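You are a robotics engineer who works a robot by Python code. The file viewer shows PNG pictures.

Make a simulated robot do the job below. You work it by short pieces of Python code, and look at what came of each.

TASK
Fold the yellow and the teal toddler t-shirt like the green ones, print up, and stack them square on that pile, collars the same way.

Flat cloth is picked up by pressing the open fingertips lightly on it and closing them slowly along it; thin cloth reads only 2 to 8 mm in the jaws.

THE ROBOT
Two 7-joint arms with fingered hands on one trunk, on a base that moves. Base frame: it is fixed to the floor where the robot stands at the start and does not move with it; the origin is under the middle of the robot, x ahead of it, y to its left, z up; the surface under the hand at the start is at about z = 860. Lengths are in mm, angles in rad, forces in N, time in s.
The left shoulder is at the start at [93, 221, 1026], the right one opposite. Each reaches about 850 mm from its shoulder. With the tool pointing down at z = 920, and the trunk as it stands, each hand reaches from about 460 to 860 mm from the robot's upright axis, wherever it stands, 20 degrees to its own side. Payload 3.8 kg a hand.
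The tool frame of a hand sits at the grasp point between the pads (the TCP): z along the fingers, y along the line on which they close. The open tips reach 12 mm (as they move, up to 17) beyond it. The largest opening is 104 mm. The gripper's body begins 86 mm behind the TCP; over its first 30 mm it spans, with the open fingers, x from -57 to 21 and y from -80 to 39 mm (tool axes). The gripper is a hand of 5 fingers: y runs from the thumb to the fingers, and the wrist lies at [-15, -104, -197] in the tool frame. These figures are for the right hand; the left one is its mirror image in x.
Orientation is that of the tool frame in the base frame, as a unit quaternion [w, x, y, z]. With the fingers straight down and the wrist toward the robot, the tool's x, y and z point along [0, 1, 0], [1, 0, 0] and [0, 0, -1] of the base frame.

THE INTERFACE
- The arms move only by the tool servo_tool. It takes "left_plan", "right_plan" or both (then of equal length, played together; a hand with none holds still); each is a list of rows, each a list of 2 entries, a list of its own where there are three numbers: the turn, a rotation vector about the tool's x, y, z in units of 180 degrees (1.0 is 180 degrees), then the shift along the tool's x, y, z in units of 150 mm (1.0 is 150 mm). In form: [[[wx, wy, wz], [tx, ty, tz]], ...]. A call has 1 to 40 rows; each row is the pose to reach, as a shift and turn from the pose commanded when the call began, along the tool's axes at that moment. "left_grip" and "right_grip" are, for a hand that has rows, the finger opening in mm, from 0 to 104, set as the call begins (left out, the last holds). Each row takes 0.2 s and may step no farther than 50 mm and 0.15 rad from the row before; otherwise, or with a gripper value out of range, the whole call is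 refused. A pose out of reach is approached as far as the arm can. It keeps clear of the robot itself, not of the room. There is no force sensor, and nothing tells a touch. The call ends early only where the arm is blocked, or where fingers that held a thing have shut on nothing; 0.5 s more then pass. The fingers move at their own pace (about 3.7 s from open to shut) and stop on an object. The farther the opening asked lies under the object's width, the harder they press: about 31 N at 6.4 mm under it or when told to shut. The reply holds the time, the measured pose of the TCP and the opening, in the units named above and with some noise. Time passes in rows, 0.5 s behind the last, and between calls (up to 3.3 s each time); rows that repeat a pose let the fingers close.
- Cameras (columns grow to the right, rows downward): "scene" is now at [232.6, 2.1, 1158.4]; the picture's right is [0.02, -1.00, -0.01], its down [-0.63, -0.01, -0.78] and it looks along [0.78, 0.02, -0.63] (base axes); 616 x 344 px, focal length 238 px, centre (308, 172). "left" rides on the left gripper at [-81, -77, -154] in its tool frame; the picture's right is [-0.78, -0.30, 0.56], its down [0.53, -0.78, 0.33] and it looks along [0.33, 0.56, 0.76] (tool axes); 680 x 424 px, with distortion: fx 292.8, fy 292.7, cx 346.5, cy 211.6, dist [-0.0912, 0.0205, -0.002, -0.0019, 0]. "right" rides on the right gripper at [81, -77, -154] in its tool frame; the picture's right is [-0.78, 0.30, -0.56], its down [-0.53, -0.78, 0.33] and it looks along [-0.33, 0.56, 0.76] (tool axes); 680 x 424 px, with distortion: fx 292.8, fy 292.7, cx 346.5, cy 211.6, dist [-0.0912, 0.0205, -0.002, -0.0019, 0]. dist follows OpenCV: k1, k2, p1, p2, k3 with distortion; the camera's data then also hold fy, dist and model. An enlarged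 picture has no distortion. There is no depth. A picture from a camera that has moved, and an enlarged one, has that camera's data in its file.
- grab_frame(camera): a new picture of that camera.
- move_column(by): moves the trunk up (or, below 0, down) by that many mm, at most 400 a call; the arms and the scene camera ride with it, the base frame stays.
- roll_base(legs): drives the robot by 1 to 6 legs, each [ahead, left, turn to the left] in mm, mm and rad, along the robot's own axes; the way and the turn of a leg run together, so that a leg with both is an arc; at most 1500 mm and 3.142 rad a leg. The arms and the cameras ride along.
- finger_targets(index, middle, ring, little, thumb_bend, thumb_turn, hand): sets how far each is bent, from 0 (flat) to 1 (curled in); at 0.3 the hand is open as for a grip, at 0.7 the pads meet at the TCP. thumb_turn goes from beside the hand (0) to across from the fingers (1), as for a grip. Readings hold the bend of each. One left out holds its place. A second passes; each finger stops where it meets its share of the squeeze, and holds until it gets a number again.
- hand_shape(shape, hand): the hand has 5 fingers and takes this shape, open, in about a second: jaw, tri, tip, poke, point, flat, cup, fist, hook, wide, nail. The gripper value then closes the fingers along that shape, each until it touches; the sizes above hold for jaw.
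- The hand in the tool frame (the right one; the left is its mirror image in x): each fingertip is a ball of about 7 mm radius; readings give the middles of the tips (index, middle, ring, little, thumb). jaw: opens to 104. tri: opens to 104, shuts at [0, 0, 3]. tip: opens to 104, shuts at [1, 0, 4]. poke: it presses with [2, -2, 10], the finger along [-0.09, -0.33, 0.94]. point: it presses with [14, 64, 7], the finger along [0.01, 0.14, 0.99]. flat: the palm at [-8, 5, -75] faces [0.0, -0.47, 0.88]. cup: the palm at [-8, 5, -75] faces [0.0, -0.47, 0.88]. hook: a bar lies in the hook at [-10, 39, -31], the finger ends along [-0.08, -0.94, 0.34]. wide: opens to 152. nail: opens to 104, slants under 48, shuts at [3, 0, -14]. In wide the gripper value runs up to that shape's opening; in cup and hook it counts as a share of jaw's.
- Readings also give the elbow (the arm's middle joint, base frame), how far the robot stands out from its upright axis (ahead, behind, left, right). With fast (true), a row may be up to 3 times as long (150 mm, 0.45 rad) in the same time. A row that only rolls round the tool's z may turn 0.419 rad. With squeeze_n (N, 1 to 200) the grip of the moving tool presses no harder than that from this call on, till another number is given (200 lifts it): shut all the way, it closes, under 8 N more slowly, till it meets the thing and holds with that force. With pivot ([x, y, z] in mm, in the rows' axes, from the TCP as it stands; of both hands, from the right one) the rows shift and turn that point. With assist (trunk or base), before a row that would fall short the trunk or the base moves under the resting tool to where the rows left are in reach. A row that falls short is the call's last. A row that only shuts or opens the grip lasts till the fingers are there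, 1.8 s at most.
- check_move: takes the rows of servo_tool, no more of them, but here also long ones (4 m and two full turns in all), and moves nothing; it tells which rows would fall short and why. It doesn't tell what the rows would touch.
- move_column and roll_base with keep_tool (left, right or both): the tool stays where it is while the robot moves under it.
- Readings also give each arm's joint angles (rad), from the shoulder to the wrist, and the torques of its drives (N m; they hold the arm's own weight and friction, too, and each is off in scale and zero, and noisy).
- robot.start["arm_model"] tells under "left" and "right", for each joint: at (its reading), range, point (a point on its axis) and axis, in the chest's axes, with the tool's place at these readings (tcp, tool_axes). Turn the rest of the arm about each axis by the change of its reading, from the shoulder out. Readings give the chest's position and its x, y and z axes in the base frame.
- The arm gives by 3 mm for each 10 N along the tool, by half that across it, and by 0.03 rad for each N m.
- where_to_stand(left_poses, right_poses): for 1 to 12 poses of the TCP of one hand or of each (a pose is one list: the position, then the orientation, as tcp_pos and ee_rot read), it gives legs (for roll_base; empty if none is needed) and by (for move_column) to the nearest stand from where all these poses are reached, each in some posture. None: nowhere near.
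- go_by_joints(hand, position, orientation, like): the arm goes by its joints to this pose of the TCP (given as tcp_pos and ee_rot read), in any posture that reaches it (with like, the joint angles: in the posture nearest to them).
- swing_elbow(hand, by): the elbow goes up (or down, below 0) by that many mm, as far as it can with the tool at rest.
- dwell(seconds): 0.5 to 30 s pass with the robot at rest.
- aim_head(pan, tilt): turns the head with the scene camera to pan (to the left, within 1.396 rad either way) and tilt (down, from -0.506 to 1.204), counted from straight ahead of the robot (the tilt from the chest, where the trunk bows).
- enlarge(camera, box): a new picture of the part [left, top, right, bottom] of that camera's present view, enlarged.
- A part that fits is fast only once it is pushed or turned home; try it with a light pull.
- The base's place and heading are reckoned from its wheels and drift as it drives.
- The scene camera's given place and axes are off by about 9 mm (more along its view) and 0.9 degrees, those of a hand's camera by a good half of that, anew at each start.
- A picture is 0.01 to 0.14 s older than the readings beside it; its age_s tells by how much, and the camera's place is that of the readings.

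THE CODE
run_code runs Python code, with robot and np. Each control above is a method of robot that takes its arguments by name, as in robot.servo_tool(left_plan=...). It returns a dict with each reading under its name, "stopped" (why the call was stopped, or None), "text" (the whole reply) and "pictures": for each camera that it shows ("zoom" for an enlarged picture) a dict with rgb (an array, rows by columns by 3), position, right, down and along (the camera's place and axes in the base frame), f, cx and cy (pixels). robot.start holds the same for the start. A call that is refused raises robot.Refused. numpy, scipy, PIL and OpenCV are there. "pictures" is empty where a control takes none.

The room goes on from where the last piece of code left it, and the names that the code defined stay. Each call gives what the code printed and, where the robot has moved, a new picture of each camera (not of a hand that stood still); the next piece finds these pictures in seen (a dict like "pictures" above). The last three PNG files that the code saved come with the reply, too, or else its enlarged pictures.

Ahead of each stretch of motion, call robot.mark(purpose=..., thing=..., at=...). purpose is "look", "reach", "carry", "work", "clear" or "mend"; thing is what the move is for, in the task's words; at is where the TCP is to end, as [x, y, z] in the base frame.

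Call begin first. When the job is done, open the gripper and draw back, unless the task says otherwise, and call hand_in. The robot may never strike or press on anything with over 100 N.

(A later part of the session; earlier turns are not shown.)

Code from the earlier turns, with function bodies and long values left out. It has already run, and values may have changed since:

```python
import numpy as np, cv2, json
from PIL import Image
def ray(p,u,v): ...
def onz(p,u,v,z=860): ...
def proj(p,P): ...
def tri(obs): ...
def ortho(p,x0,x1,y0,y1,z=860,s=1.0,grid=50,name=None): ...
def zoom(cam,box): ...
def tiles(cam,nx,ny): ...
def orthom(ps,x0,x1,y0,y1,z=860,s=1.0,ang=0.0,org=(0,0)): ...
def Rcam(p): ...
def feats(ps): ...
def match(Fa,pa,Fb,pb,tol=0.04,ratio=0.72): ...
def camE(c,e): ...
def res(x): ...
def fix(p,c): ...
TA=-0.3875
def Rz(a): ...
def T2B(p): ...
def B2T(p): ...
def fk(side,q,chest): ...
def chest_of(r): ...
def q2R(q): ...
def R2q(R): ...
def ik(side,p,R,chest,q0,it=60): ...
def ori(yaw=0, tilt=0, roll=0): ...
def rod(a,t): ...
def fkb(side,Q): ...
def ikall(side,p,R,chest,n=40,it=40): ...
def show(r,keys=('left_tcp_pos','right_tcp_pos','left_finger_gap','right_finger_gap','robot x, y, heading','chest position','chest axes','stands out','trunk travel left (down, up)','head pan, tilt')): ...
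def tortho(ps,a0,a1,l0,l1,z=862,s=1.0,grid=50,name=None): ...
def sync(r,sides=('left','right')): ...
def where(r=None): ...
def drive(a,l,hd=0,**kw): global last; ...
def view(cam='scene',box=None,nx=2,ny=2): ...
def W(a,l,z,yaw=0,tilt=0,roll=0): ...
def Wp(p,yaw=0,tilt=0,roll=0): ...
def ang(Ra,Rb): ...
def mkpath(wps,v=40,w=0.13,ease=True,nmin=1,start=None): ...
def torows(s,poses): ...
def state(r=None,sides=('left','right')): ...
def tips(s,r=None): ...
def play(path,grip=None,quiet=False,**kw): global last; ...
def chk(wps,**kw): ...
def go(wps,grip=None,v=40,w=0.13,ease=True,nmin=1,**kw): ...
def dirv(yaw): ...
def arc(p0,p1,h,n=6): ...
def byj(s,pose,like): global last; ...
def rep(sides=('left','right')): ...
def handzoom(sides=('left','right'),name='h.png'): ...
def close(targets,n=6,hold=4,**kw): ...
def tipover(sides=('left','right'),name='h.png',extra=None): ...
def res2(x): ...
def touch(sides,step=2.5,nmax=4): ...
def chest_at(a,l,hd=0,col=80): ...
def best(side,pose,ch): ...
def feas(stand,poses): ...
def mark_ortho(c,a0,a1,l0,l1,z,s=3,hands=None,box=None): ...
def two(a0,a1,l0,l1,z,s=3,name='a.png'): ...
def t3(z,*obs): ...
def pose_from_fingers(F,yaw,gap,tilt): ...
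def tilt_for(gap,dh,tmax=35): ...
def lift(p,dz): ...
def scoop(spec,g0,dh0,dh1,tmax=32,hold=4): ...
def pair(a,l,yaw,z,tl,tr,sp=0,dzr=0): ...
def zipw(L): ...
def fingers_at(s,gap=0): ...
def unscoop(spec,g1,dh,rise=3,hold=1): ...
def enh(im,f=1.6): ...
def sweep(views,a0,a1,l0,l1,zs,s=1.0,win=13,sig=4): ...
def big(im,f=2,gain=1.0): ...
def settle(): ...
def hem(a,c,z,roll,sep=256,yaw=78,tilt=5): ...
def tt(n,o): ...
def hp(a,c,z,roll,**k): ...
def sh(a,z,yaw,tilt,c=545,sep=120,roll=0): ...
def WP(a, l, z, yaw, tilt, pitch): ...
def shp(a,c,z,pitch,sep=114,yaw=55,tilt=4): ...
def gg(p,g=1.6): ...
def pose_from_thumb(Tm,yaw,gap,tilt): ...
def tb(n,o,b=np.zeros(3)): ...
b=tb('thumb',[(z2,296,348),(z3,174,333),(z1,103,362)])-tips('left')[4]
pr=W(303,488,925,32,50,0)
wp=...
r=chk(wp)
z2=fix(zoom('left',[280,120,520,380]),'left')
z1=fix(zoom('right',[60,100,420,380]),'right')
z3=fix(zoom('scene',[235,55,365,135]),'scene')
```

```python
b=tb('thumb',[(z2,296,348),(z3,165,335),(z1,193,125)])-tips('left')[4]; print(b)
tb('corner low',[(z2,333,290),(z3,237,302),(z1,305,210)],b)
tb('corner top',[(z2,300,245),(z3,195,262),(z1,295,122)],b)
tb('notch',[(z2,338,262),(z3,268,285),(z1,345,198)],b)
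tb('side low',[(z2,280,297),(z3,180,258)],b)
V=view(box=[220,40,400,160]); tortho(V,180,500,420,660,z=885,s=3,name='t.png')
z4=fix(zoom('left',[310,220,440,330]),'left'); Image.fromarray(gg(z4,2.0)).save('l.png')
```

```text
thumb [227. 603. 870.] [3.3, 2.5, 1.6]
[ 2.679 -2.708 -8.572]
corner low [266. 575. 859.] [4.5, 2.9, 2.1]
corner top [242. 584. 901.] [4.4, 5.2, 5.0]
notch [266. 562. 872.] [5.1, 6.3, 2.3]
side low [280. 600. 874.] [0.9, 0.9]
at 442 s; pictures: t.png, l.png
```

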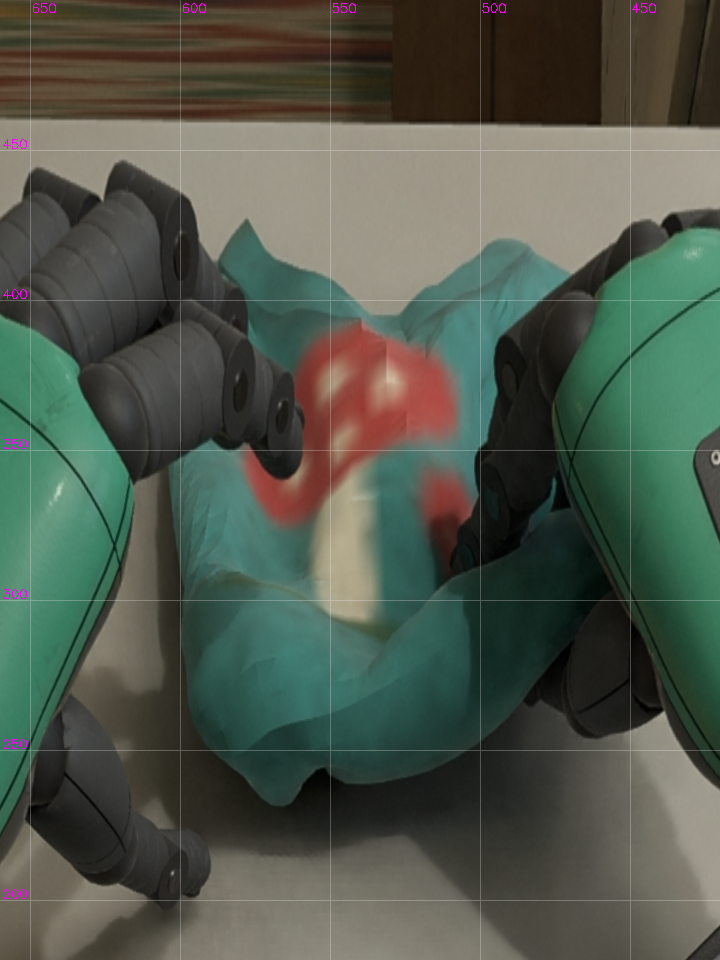

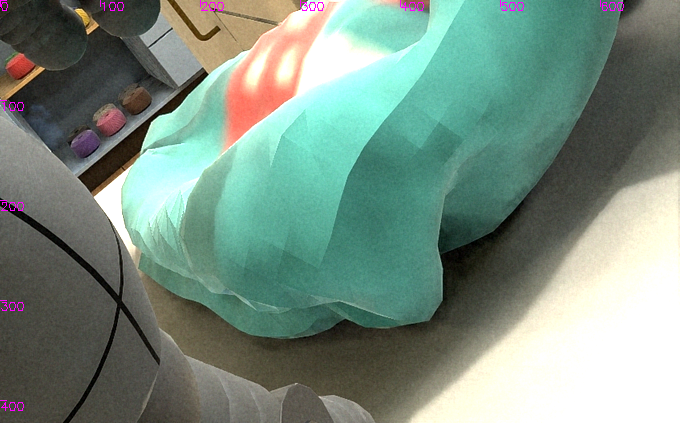

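```python
pr=W(303,488,926,32,50,0)
wp={'left':[W(208,566,915,-24,46,0)],'right':[pr]}
r=chk(wp)
if 'every row' in r['text']:
    go(wp,v=14,w=0.06)
    last=robot.finger_targets(index=0.05,middle=0.05,ring=0.05,little=0.05,thumb_bend=0.69,thumb_turn=1.0,hand='left')
    print(last['left_fingertips'])
rep(); state()
z2=fix(zoom('left',[280,120,520,380]),'left'); z1=fix(zoom('right',[60,100,420,380]),'right'); z3=fix(zoom('scene',[235,55,365,135]),'scene')
Image.fromarray(gg(z1,1.8)).save('r.png'); Image.fromarray(gg(z2,1.8)).save('l.png'); Image.fromarray(gg(z3,1.6)).save('s.png')
```

```text
3 rows: every row is in reach
left fingertips at the last pose, as now bent (base frame): [[744.0, 211.0, 944.0], [756.0, 223.0, 944.0], [766.0, 236.0, 948.0], [769.0, 254.0, 955.0], [703.0, 263.0, 878.0]]
right fingertips at the last pose, as now bent (base frame): [[786.0, 140.0, 924.0], [791.0, 126.0, 925.0], [787.0, 105.0, 925.0], [802.0, 92.0, 960.0], [775.0, 130.0, 911.0]]
left at [208.1 566.5 914.2] err [ 0.1  0.5 -0.8] rot 0.006 gap 79.3 q [ 0.73  0.95 -1.11  2.4  -0.42 -0.88  1.34] elbow [-99. 974. 962.]
right at [301.9 487.5 923.9] err [-1.1 -0.5 -2.1] rot 0.002 gap 0.0 q [ 0.74  0.85 -0.9   2.06 -0.22 -0.43  1.17] elbow [-85. 106. 951.]
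[[-9.4, 86.1, -14.3], [10.9, 89.3, -7.1], [32.1, 90.8, -15.8], [51.1, 71.2, -29.8], [-1.0, -9.3, 3.1]]
left [0.09, 0.12, 0.08, 0.09, 0.72, 1.0] [8.0, 3.01, 6.25, 4.46, -0.8, 0.34, 0.03]
[[250.3, 538.1, 985.8], [265.2, 553.7, 983.0], [204.1, 567.5, 905.3]]
right [0.69, 0.69, 0.71, 0.49, 0.68, 1.0] [10.88, 4.95, 9.96, 7.17, -0.44, 0.67, 0.04]
[[303.3, 496.8, 924.0], [313.1, 485.6, 925.0], [297.2, 483.0, 911.2]]
left at [208.4 566.7 914.1] err [ 0.4  0.7 -0.9] rot 0.006 gap 82.4 q [ 0.73  0.95 -1.11  2.4  -0.42 -0.88  1.34] elbow [-99. 974. 962.]
right at [301.6 487.5 924.7] err [-1.4 -0.5 -1.3] rot 0.003 gap 0.0 q [ 0.74  0.85 -0.9   2.06 -0.22 -0.43  1.17] elbow [-85. 106. 951.]
at 445 s; pictures: scene, right, left, r.png, l.png, s.png
```

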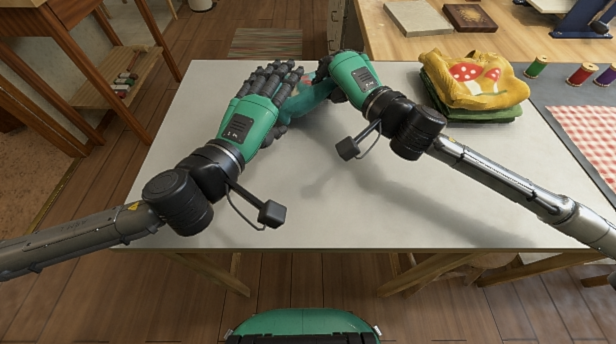

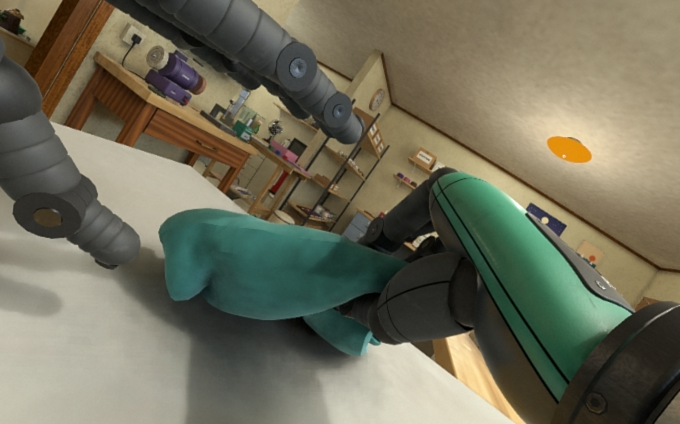

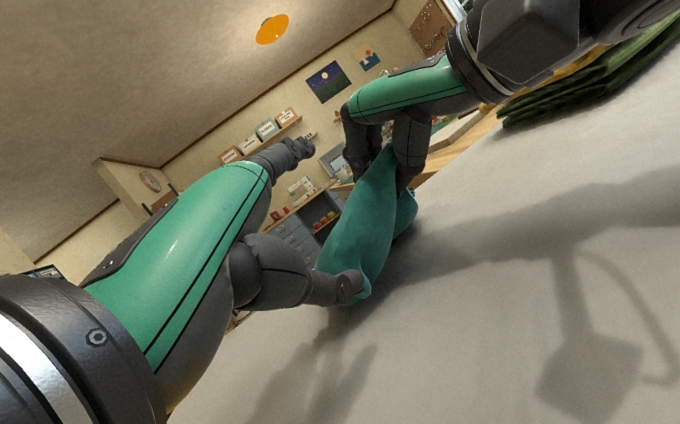

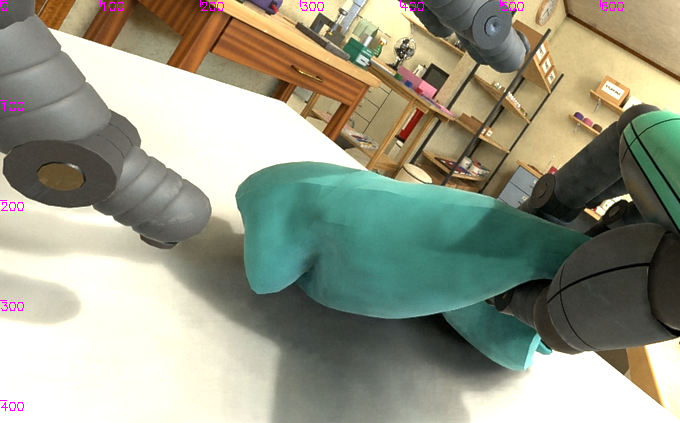

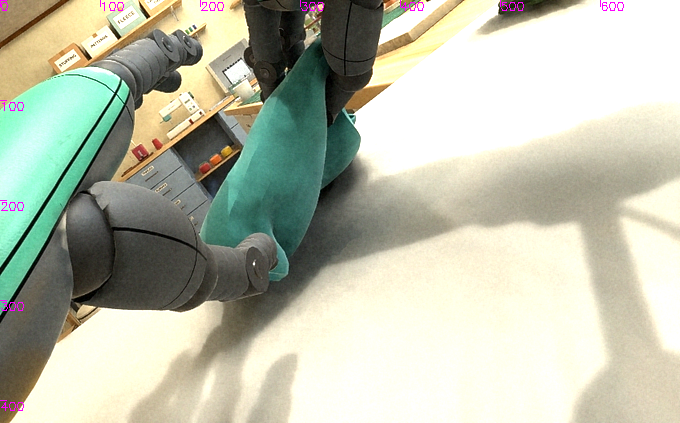

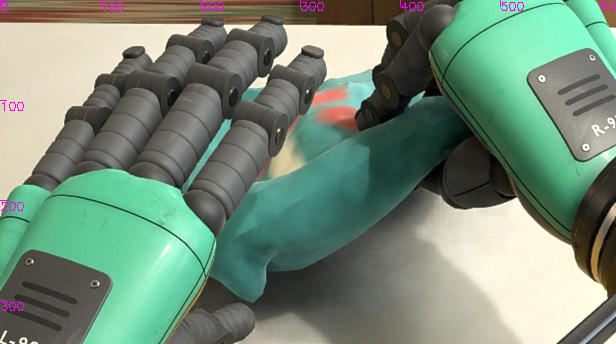

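```python
b=tb('thumb',[(z2,260,250),(z3,235,321),(z1,178,210)])-tips('left')[4]; print(b)
tb('corner low',[(z2,280,279),(z3,252,301),(z1,260,292)],b)
tb('notch',[(z3,268,270),(z1,300,283)],b)
tb('top',[(z3,215,262),(z1,238,190)],b)
for u,v in [(260,293),(300,285),(340,310),(390,317),(440,312)]:
    o,d=ray(z1,u,v); o=B2T(o); d=Rz(-TA)@d
    print((u,v),[np.round(o+d*(aa-o[0])/d[0]).tolist() for aa in (235,250,265,280)])
```

```text
thumb [205. 565. 902.] [4.1, 1.3, 3.1]
[ 0.563 -2.021 -3.492]
corner low [260. 567. 863.] [8.7, 3.8, 5.2]
notch [273. 557. 867.] [2.1, 2.1]
top [237. 578. 903.] [4.1, 4.1]
(260, 293) [[235.0, 547.0, 874.0], [250.0, 556.0, 863.0], [265.0, 565.0, 851.0], [280.0, 573.0, 840.0]]
(300, 285) [[235.0, 536.0, 887.0], [250.0, 544.0, 877.0], [265.0, 551.0, 867.0], [280.0, 559.0, 857.0]]
(340, 310) [[235.0, 519.0, 890.0], [250.0, 524.0, 880.0], [265.0, 530.0, 871.0], [280.0, 535.0, 861.0]]
(390, 317) [[235.0, 504.0, 900.0], [250.0, 507.0, 891.0], [265.0, 511.0, 883.0], [280.0, 514.0, 874.0]]
(440, 312) [[235.0, 491.0, 912.0], [250.0, 493.0, 905.0], [265.0, 495.0, 898.0], [280.0, 498.0, 891.0]]
at 445 s; pictures: none, as the robot has not moved
```

```python
wp={'left':[W(205,585,881,-28,44,0)],'right':[WP(308,486,938,32,50,28)]}
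r=chk(wp)
if 'every row' in r['text']: go(wp,v=10,w=0.07)
rep()
z2=fix(zoom('left',[280,120,520,380]),'left'); z1=fix(zoom('right',[60,100,420,380]),'right'); z3=fix(zoom('scene',[235,55,365,135]),'scene')
Image.fromarray(gg(z1,1.8)).save('r.png'); Image.fromarray(gg(z2,1.8)).save('l.png'); Image.fromarray(gg(z3,1.6)).save('s.png')
```

```text
6 rows: every row is in reach
left fingertips at the last pose, as now bent (base frame): [[754.0, 213.0, 957.0], [777.0, 219.0, 958.0], [787.0, 239.0, 958.0], [787.0, 269.0, 955.0], [725.0, 263.0, 871.0]]
right fingertips at the last pose, as now bent (base frame): [[790.0, 137.0, 935.0], [794.0, 123.0, 932.0], [789.0, 102.0, 929.0], [818.0, 84.0, 951.0], [774.0, 129.0, 927.0]]
left at [204.8 585.8 883.2] err [-0.2  0.8  2.2] rot 0.001 gap 96.5 q [ 0.67  1.05 -1.09  2.36 -0.47 -0.71  1.41] elbow [-119.  993.  977.]
right at [306.3 485.6 936.4] err [-1.7 -0.4 -1.6] rot 0.006 gap 0.0 q [ 1.29  0.91 -1.22  1.97  0.76 -0.66  0.9 ] elbow [ -28.   97. 1039.]
left [0.05, 0.05, 0.05, 0.05, 0.33, 1.0] [5.26, 5.45, 3.1, 2.66, 0.22, 0.04, -0.22]
[[246.3, 552.2, 960.2], [265.0, 566.6, 961.6], [197.8, 589.4, 867.6]]
right [0.69, 0.69, 0.71, 0.49, 0.68, 1.0] [12.23, 3.76, 12.54, 4.34, -0.52, 0.97, 0.03]
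[[307.5, 492.6, 936.4], [316.5, 483.2, 930.9], [295.2, 481.8, 926.2]]
at 448 s; pictures: scene, right, left, r.png, l.png, s.png
```

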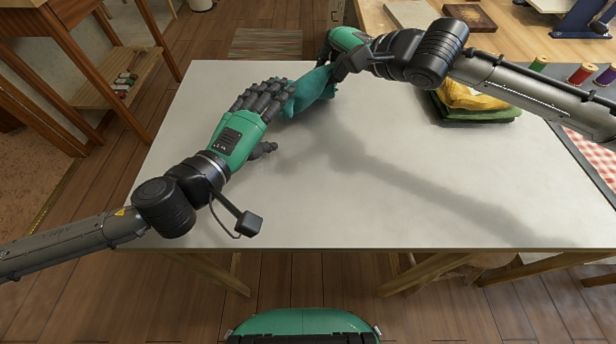

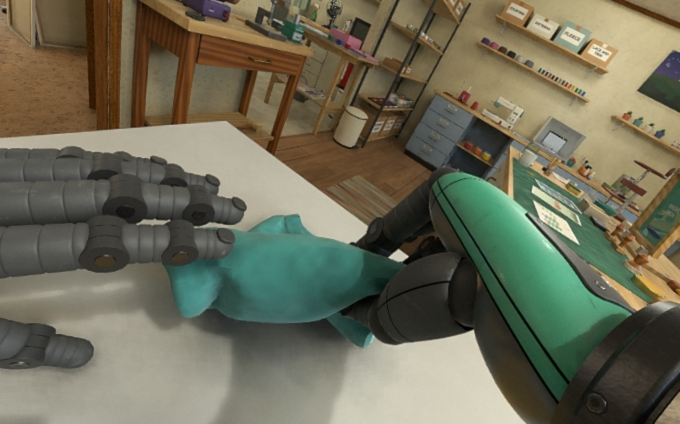

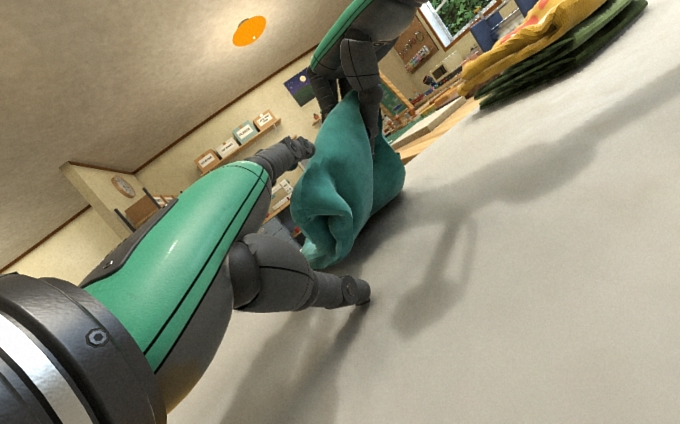

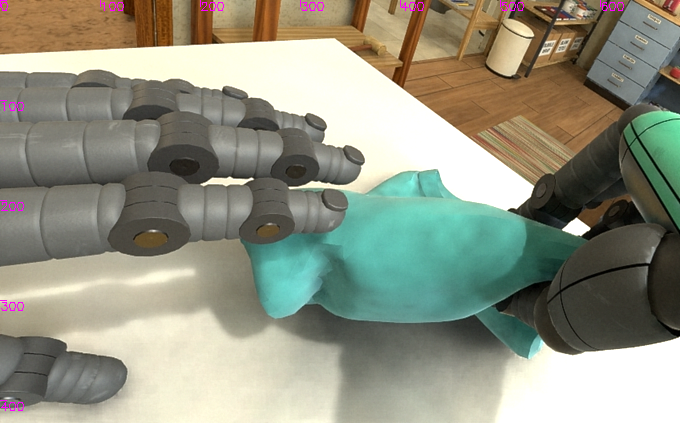

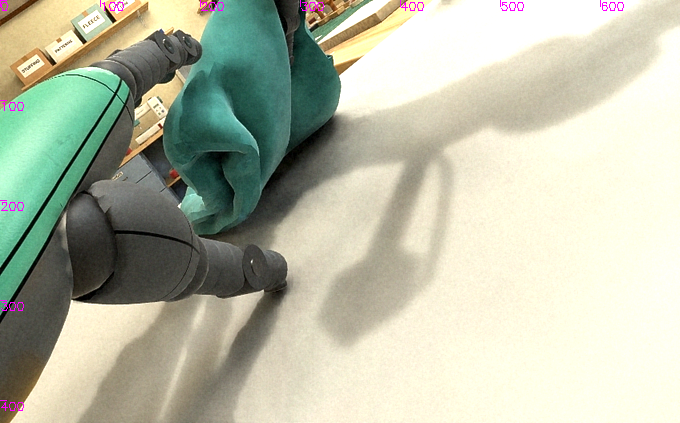

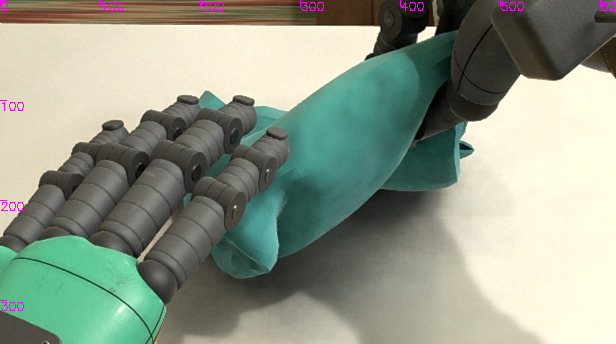

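```python
b=tb('thumb',[(z2,268,270),(z1,97,377)])-tips('left')[4]; print(b)
b2=tb('index',[(z2,186,50),(z1,322,213),(z3,268,147)])-tips('left')[0]; print(b2)
tb('ear tip',[(z2,258,150),(z1,277,317),(z3,270,270)],b2)
tb('ear tip',[(z2,258,150),(z1,277,317)],b2)
tb('ear left',[(z2,170,150),(z1,243,245)],b2)
tb('low corner',[(z2,225,232),(z3,235,277)],b2)
tb('low corner',[(z2,245,210),(z3,235,277)],b2)
z4=fix(zoom('left',[270,150,400,290]),'left'); Image.fromarray(gg(z4,2.0)).save('l.png')
for u,v in [(200,232),(230,230),(252,205),(270,172),(290,150)]:
    o,d=ray(z2,u,v); o=B2T(o); d=Rz(-TA)@d
    print((u,v),[np.round(o+d*(zz-o[2])/d[2]).tolist() for zz in (862,870,878)])
```

```text
thumb [191. 585. 866.] [5.6, 5.6]
[-6.469 -4.024 -1.303]
index [244. 548. 959.] [5.3, 6.7, 2.3]
[-2.373 -4.505 -1.254]
ear tip [239. 555. 900.] [6.0, 6.3, 1.8]
ear tip [238. 555. 899.] [6.0, 6.0]
ear left [238. 585. 923.] [11.2, 11.2]
low corner [271. 587. 870.] [12.8, 12.8]
low corner [266. 578. 875.] [5.0, 5.0]
(200, 232) [[343.0, 610.0, 862.0], [311.0, 608.0, 870.0], [278.0, 606.0, 878.0]]
(230, 230) [[296.0, 592.0, 862.0], [269.0, 592.0, 870.0], [241.0, 592.0, 878.0]]
(252, 205) [[307.0, 571.0, 862.0], [278.0, 573.0, 870.0], [250.0, 575.0, 878.0]]
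(270, 172) [[344.0, 542.0, 862.0], [312.0, 547.0, 870.0], [280.0, 552.0, 878.0]]
(290, 150) [[357.0, 517.0, 862.0], [323.0, 525.0, 870.0], [290.0, 532.0, 878.0]]
at 448 s; pictures: l.png
```

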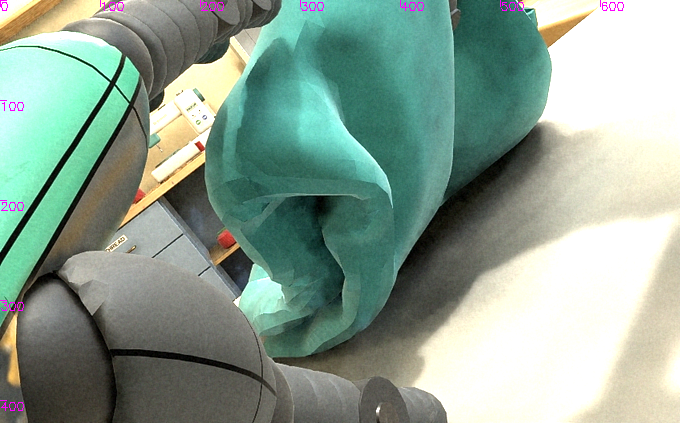

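```python
def thumb_pose(Tm,yaw,tilt,off=(-1,-9.3,3.1)):
    R=ori(yaw,tilt); return Wp(np.array(Tm,float)-R@np.array(off),yaw,tilt)
print(last['left_fingertips'])
wp={'left':[thumb_pose([210,566,875],-16,44),thumb_pose([232,556,874],-10,44),thumb_pose([268,555,874],-10,44)]}
r=chk(wp)
if 'every row' in r['text']: go(wp,v=10,w=0.06)
rep(); print(last['left_fingertips'])
z2=fix(zoom('left',[250,100,490,360]),'left'); z1=fix(zoom('right',[60,100,420,380]),'right'); z3=fix(zoom('scene',[235,55,365,135]),'scene')
Image.fromarray(gg(z1,1.8)).save('r.png'); Image.fromarray(gg(z2,2.0)).save('l.png'); Image.fromarray(gg(z3,1.6)).save('s.png')
```

```text
[[-10.2, 91.2, -19.0], [11.3, 99.2, -13.2], [32.5, 92.9, -18.3], [50.2, 72.6, -33.1], [-0.1, -16.5, 5.8]]
5 rows: every row is in reach
left fingertips at the last pose, as now bent (base frame): [[818.0, 170.0, 958.0], [838.0, 182.0, 959.0], [842.0, 205.0, 959.0], [832.0, 233.0, 956.0], [772.0, 210.0, 865.0]]
left at [270.7 555.1 885.7] err [-1.9 -0.1  3. ] rot 0.006 gap 101.9 q [ 0.76  0.65 -1.12  2.13 -0.48 -1.11  1.3 ] elbow [-63. 908. 918.]
left [0.05, 0.05, 0.05, 0.05, 0.32, 1.0] [7.68, 1.81, 4.35, 1.49, -0.02, -0.05, -0.06]
[[320.7, 536.4, 962.8], [334.0, 556.0, 964.0], [260.1, 565.7, 867.6]]
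right [0.69, 0.69, 0.71, 0.49, 0.68, 1.0] [12.71, 4.45, 11.92, 4.37, -0.45, 0.97, 0.01]
[[306.9, 492.7, 936.9], [315.9, 483.2, 931.4], [294.7, 481.9, 926.7]]
[[-10.2, 91.2, -19.0], [11.3, 99.2, -13.2], [32.5, 92.9, -18.3], [50.2, 72.6, -33.1], [8.8, -21.4, 4.4]]
at 450 s; pictures: scene, left, r.png, l.png, s.png
```

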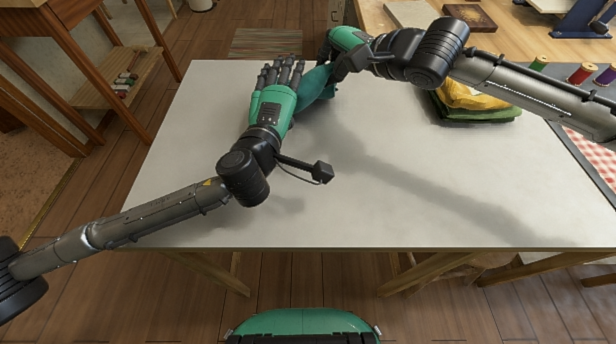

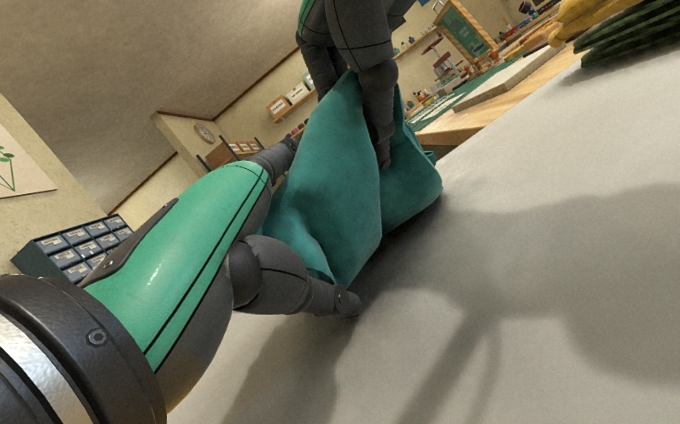

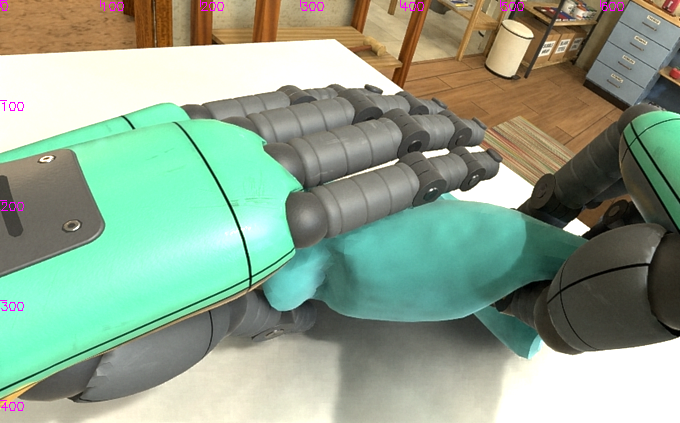

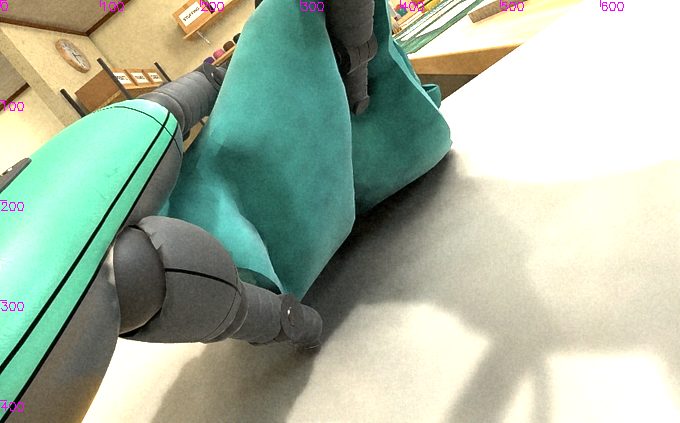

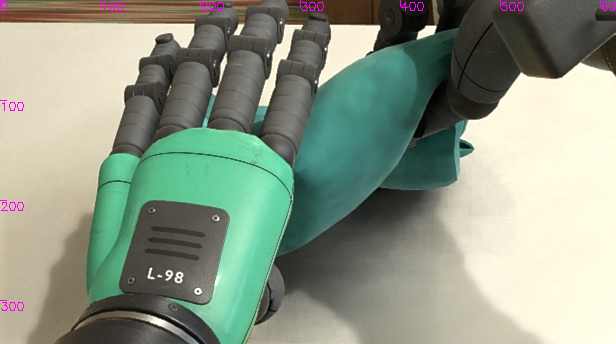

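```python
o=(0,-15,5)
wp={'left':[thumb_pose([276,558,877],-11,44,o),thumb_pose([286,570,895],-18,45,o),thumb_pose([292,586,914],-26,47,o)],
    'right':[WP(308,486,938,32,50,28),WP(307,486,935,32,50,20),WP(305,486,928,32,50,6)]}
r=chk(wp)
if 'every row' in r['text']: go(wp,v=8,w=0.06)
rep(); print(last['left_fingertips'])
z2=fix(zoom('left',[220,100,490,380]),'left'); z1=fix(zoom('right',[60,100,420,380]),'right'); z3=fix(zoom('scene',[235,55,365,135]),'scene')
Image.fromarray(gg(z1,1.8)).save('r.png'); Image.fromarray(gg(z2,2.0)).save('l.png'); Image.fromarray(gg(z3,1.6)).save('s.png')
```

```text
5 rows: every row is in reach
left fingertips at the last pose, as now bent (base frame): [[838.0, 180.0, 1006.0], [861.0, 186.0, 1008.0], [871.0, 207.0, 1008.0], [869.0, 237.0, 1003.0], [813.0, 237.0, 907.0]]
right fingertips at the last pose, as now bent (base frame): [[786.0, 136.0, 926.0], [791.0, 123.0, 925.0], [788.0, 102.0, 925.0], [807.0, 88.0, 958.0], [775.0, 128.0, 913.0]]
left at [298.  582.9 927. ] err [ 0.1 -0.2 -1.4] rot 0.006 gap 113.1 q [ 0.86  0.9  -1.03  2.13 -0.23 -0.64  1.27] elbow [-71. 965. 972.]
right at [303.6 485.  926.7] err [-1.4 -1.  -1.3] rot 0.005 gap 0.0 q [ 0.9   0.91 -1.02  2.06 -0.01 -0.48  1.15] elbow [-68.  96. 981.]
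left [0.05, 0.05, 0.05, 0.05, 0.32, 1.0] [10.54, 2.54, 7.54, 4.01, -0.65, 0.39, 0.02]
[[337.4, 552.6, 1006.4], [355.6, 567.7, 1008.2], [283.6, 596.2, 897.9]]
right [0.69, 0.69, 0.71, 0.49, 0.68, 1.0] [11.17, 4.34, 11.09, 6.47, -0.62, 0.54, -0.08]
[[304.9, 494.2, 926.1], [314.5, 482.4, 926.1], [297.8, 480.8, 913.3]]
[[-10.2, 91.2, -19.0], [11.3, 99.2, -13.2], [32.5, 92.9, -18.3], [50.2, 72.6, -33.1], [5.7, -34.0, 6.3]]
at 453 s; pictures: scene, right, left, r.png, l.png, s.png
```

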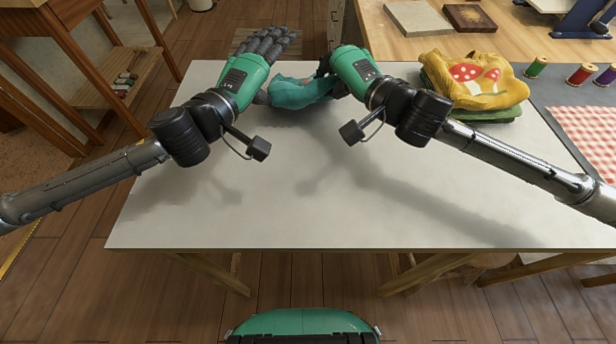

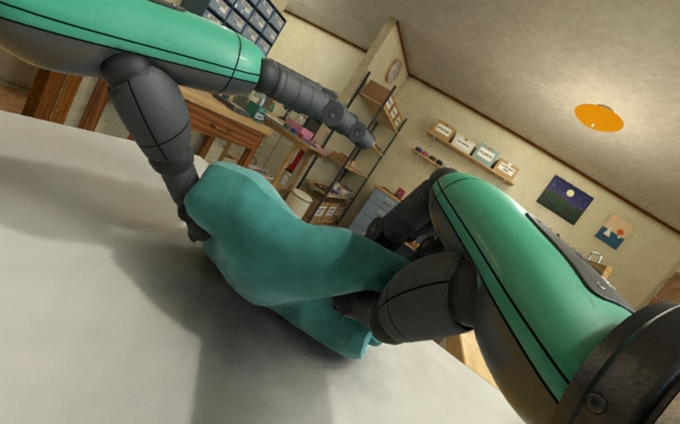

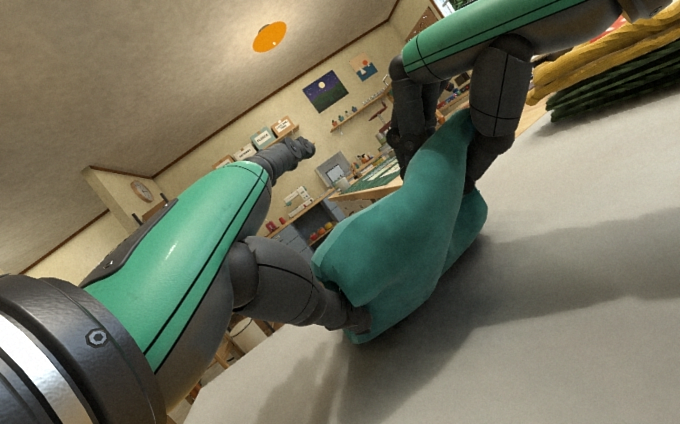

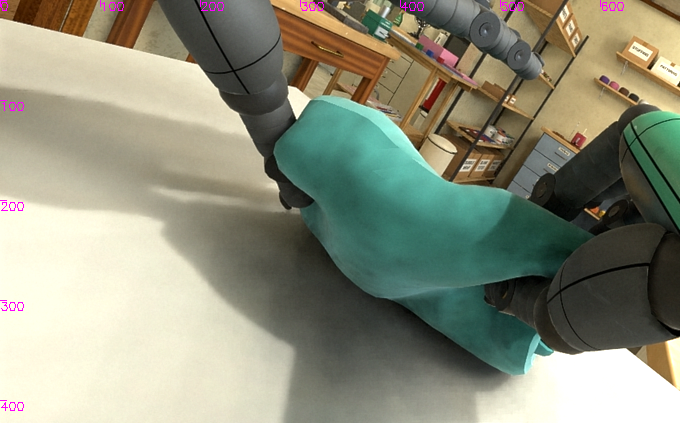

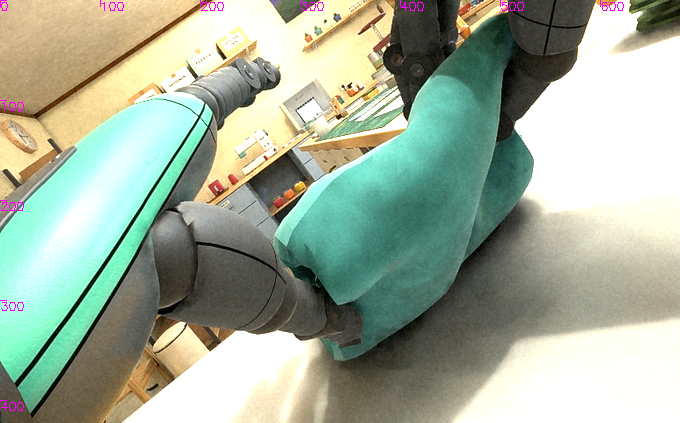

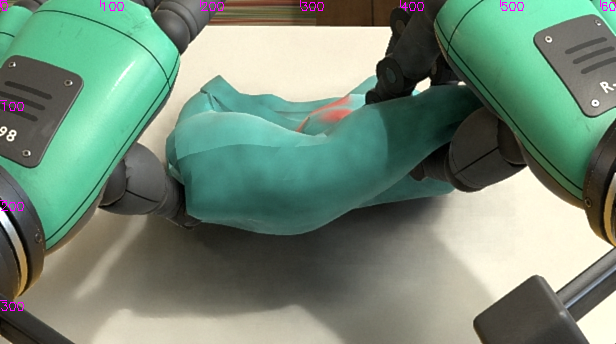

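```python
go({'left':[W(296,572,920,-30,47,0)]},v=5,w=0.05,quiet=True)
last=robot.finger_targets(index=0.6,middle=0.6,ring=0.6,little=0.45,hand='left')
rep(); print(last['left_fingertips'])
z2=fix(zoom('left',[220,100,490,380]),'left'); z1=fix(zoom('right',[60,100,420,380]),'right'); z3=fix(zoom('scene',[235,55,365,135]),'scene')
Image.fromarray(gg(z1,1.8)).save('r.png'); Image.fromarray(gg(z2,2.0)).save('l.png'); Image.fromarray(gg(z3,1.6)).save('s.png')
```

```text
left [0.42, 0.42, 0.46, 0.45, 0.34, 1.0] [10.89, 3.26, 7.44, 4.05, -0.53, 0.46, 0.02]
[[319.6, 549.3, 943.5], [330.5, 564.7, 942.2], [282.0, 586.7, 889.0]]
right [0.69, 0.69, 0.71, 0.49, 0.68, 1.0] [11.17, 5.1, 10.52, 6.08, -0.53, 0.71, 0.06]
[[304.9, 494.2, 926.1], [314.5, 482.4, 926.1], [297.8, 480.8, 913.3]]
[[-7.8, 40.8, 6.4], [11.0, 41.1, 8.5], [28.8, 36.6, 4.4], [43.1, 42.1, -13.4], [5.7, -34.0, 6.3]]
at 456 s; pictures: scene, left, r.png, l.png, s.png
```

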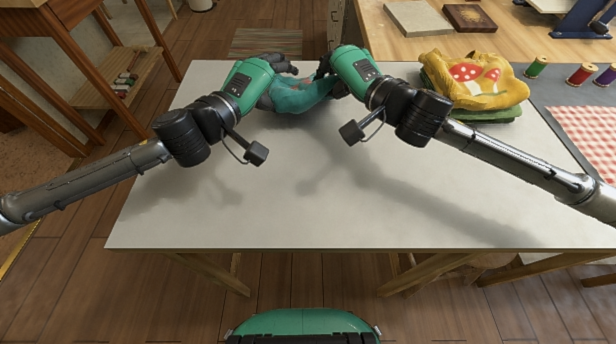

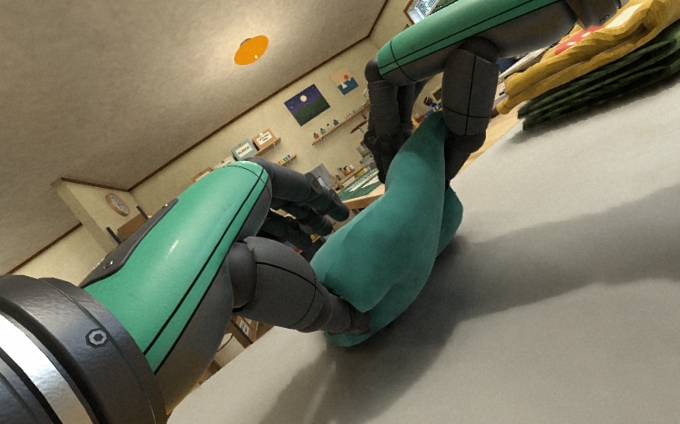

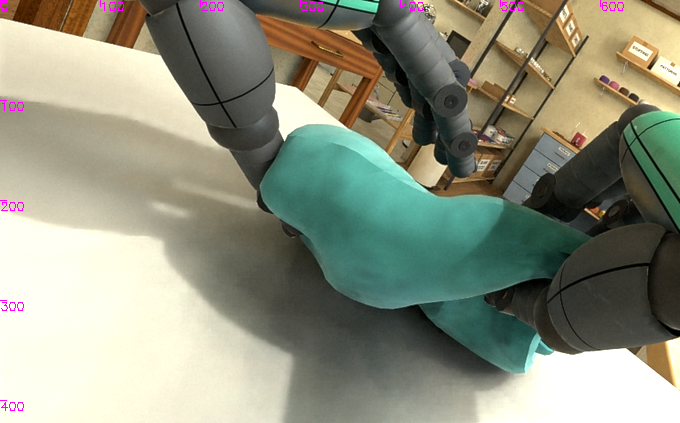

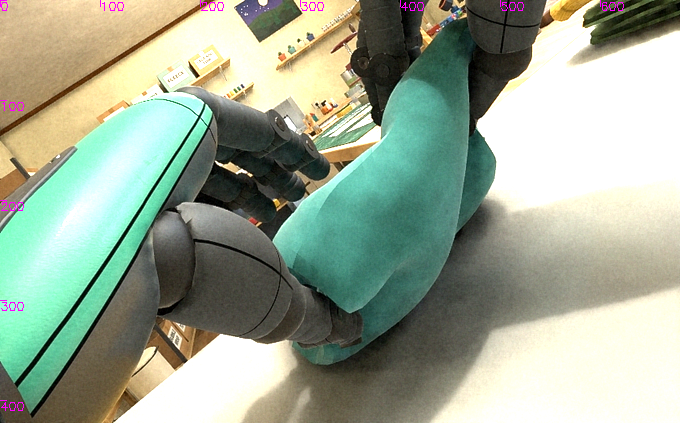

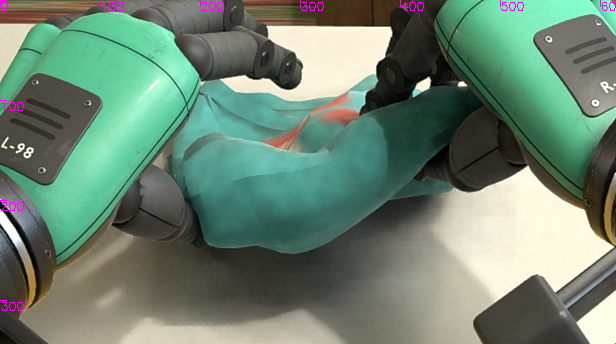

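```python
close({'left':W(294,578,905,-30,47,0)},n=10,hold=6)
print(last['left_fingertips'],last['left_bend'],last['left_shape'])
z2=fix(zoom('left',[220,100,490,380]),'left'); z1=fix(zoom('right',[60,100,420,380]),'right'); z3=fix(zoom('scene',[235,55,365,135]),'scene')
Image.fromarray(gg(z1,1.8)).save('r.png'); Image.fromarray(gg(z2,2.0)).save('l.png'); Image.fromarray(gg(z3,1.6)).save('s.png')
```

```text
left at [293.8 578.  903.7] err [-0.2 -0.  -1.3] rot 0.007 gap 0.0 q [ 0.81  0.9  -1.03  2.08 -0.28 -0.51  1.28] elbow [-79. 965. 966.]
[[-7.6, 4.9, 5.3], [10.6, 2.2, 5.5], [27.0, 0.2, 0.3], [42.7, 2.3, -12.0], [0.7, -13.0, 3.2]] [0.7, 0.7, 0.72, 0.72, 0.68, 1.0] jaw
at 460 s; pictures: scene, left, r.png, l.png, s.png
```

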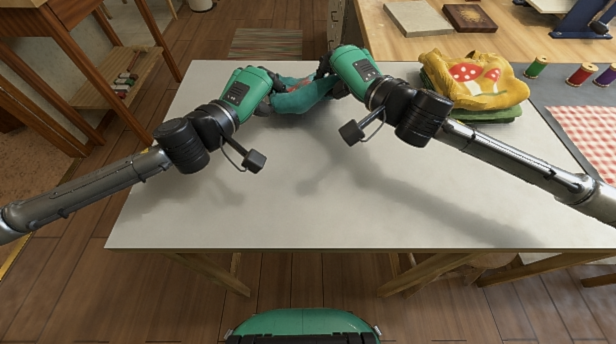

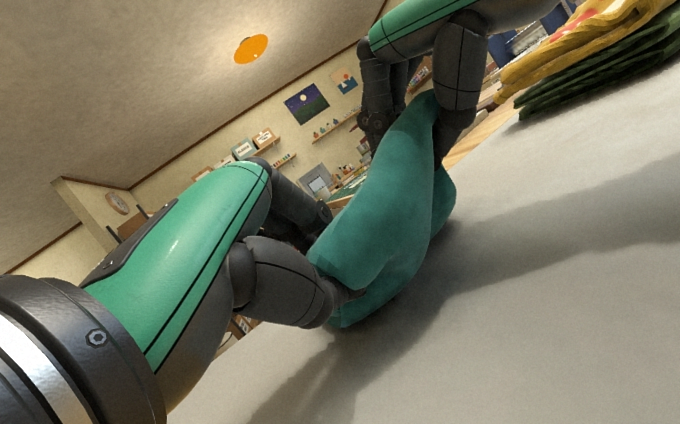

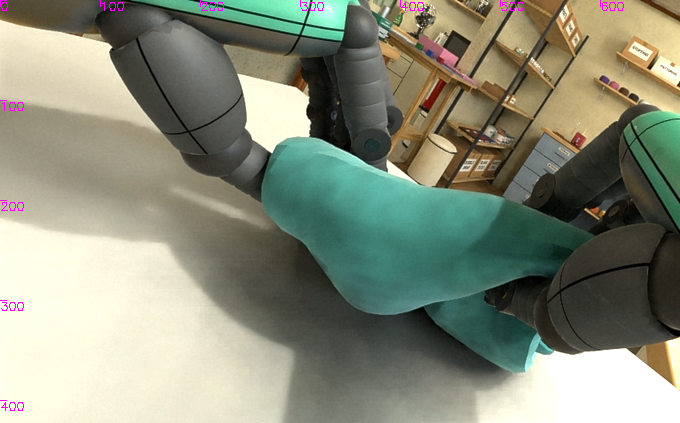

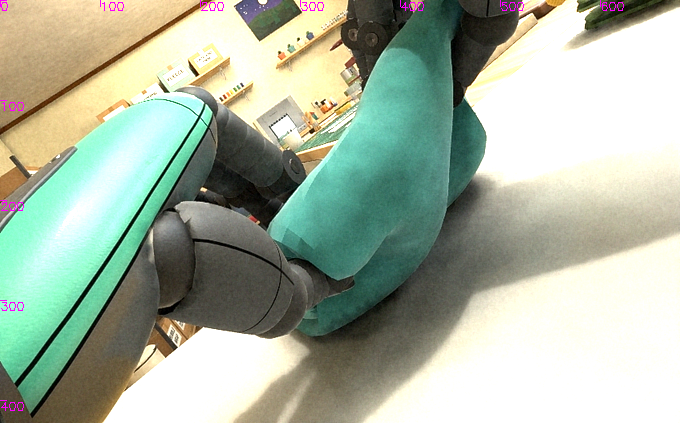

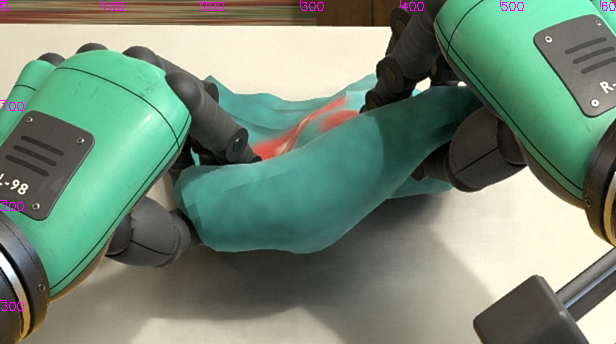

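```python
robot.mark(purpose='carry',thing='folded teal t-shirt',at=list(T2B([300,160,945])))
wp={'left':[W(302,605,932,-32,50,0)],'right':[W(304,485,932,32,50,0)]}
r=chk(wp)
if 'every row' in r['text']: go(wp,v=7,w=0.05)
rep(); print(last['left_fingertips'],last['right_fingertips'])
z2=fix(zoom('left',[220,100,490,380]),'left'); z1=fix(zoom('right',[160,80,440,380]),'right'); z3=fix(zoom('scene',[235,55,365,135]),'scene')
Image.fromarray(gg(z1,1.8)).save('r.png'); Image.fromarray(gg(z2,2.0)).save('l.png'); Image.fromarray(gg(z3,1.6)).save('s.png')
```

```text
3 rows: every row is in reach
left fingertips at the last pose, as now bent (base frame): [[824.0, 231.0, 932.0], [839.0, 243.0, 930.0], [848.0, 257.0, 930.0], [855.0, 272.0, 940.0], [822.0, 246.0, 919.0]]
right fingertips at the last pose, as now bent (base frame): [[786.0, 137.0, 930.0], [791.0, 123.0, 931.0], [787.0, 102.0, 931.0], [802.0, 89.0, 966.0], [775.0, 127.0, 917.0]]
left at [301.6 602.5 931.1] err [-0.4 -2.5 -0.9] rot 0.006 gap 0.0 q [ 0.81  0.98 -0.97  2.08 -0.29 -0.39  1.35] elbow [-89. 982. 982.]
right at [302.6 487.1 930.2] err [-1.4  2.1 -1.8] rot 0.008 gap 0.0 q [ 0.78  0.87 -0.94  2.07 -0.2  -0.44  1.19] elbow [-81. 102. 960.]
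left [0.67, 0.7, 0.72, 0.72, 0.68, 1.0] [10.73, 6.96, 8.88, 1.4, -0.49, -0.61, -0.16]
[[305.0, 591.4, 934.8], [312.0, 608.5, 929.2], [297.4, 603.1, 921.6]]
right [0.68, 0.69, 0.71, 0.49, 0.68, 1.0] [10.74, 8.37, 12.35, 3.91, -0.94, -0.45, -0.21]
[[304.2, 497.0, 931.0], [313.4, 484.6, 930.8], [296.9, 483.6, 916.7]]
[[-7.6, 8.5, 4.4], [10.6, 2.2, 5.5], [27.0, 0.2, 0.3], [42.7, 2.3, -12.0], [-1.7, -9.7, 3.2]] [[7.4, 4.9, 4.6], [-8.0, 5.5, 5.6], [-27.5, 1.0, 0.6], [-43.3, 35.6, -12.3], [0.0, -14.6, 3.6]]
at 463 s; pictures: scene, right, left, r.png, l.png, s.png
```

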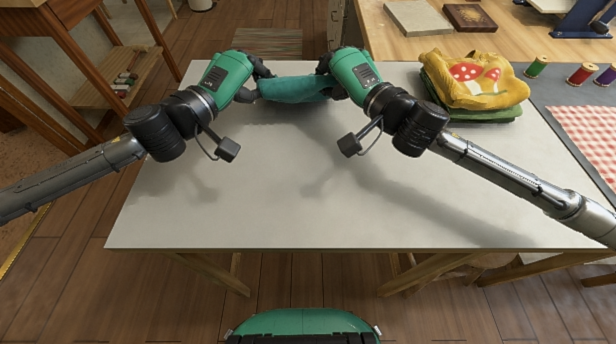

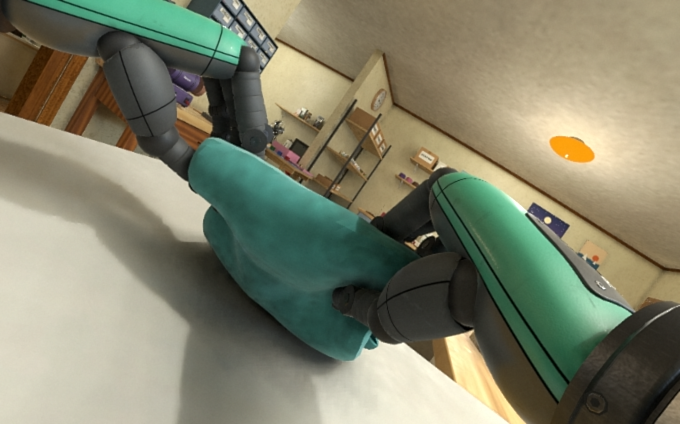

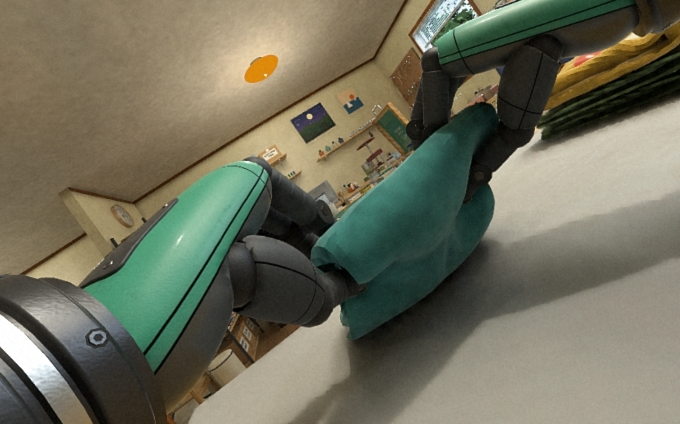

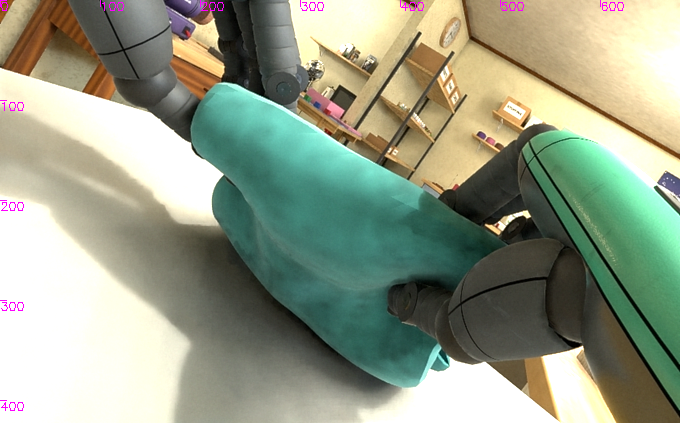

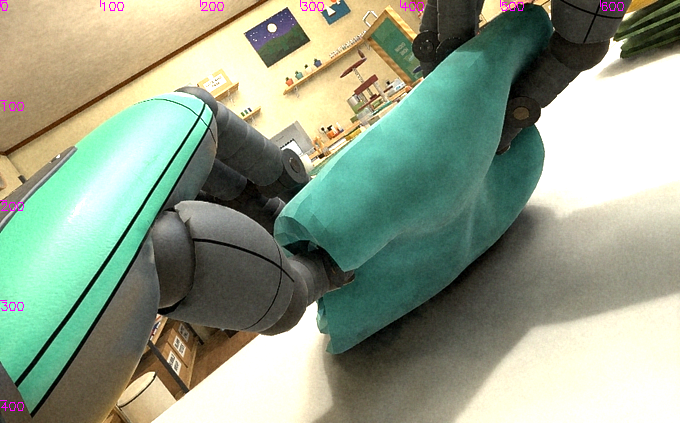

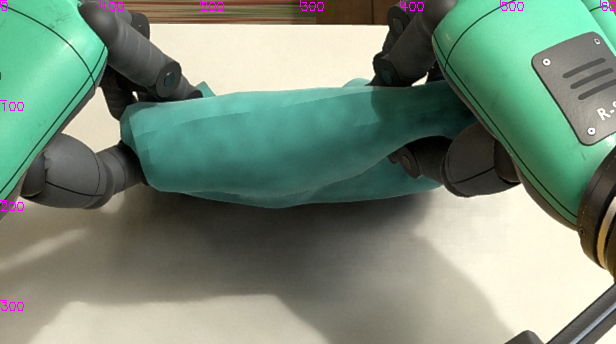

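```python
def pk(a,c,z,tilt=50,sep=113,yaw=32,pitch=0,rot=0):
    d=np.radians(rot); h=sep/2
    return (WP(a-h*np.sin(d)-1,c+h*np.cos(d),z,-yaw+rot,tilt,pitch),WP(a+h*np.sin(d)+1,c-h*np.cos(d),z,yaw+rot,tilt,pitch))
def PP(*xs):
    P=[]
    for x in xs: P+=[('left',x[0]),('right',x[1])]
    return P
for st in [(-272,282,0,80),(-272,282,0,130),(-272,282,0,30)]:
    feas(st,PP(pk(350,160,1120,45),pk(365,160,1060,48),pk(295,160,945,50),pk(250,160,960,45)))
wp=zipw([pk(312,544.5,975,49),pk(335,540,1050,47),pk(345,520,1115,45)])
r=chk(wp)
```

```text
(-272, 282, 0, 80)  0.68  0.59  0.71  0.62  0.52  0.43  0.34  0.24
(-272, 282, 0, 130)  0.73  0.64  0.80  0.71  0.66  0.58  0.47  0.37
(-272, 282, 0, 30)  0.66  0.57  0.64  0.55  0.39  0.29  0.24  0.13
7 rows: every row is in reach
left fingertips at the last pose, as now bent (base frame): [[854.0, 187.0, 1116.0], [867.0, 201.0, 1112.0], [877.0, 215.0, 1113.0], [884.0, 229.0, 1123.0], [850.0, 202.0, 1104.0]]
right fingertips at the last pose, as now bent (base frame): [[818.0, 102.0, 1113.0], [822.0, 87.0, 1113.0], [819.0, 66.0, 1114.0], [837.0, 54.0, 1147.0], [805.0, 92.0, 1101.0]]
at 464 s; pictures: scene
```

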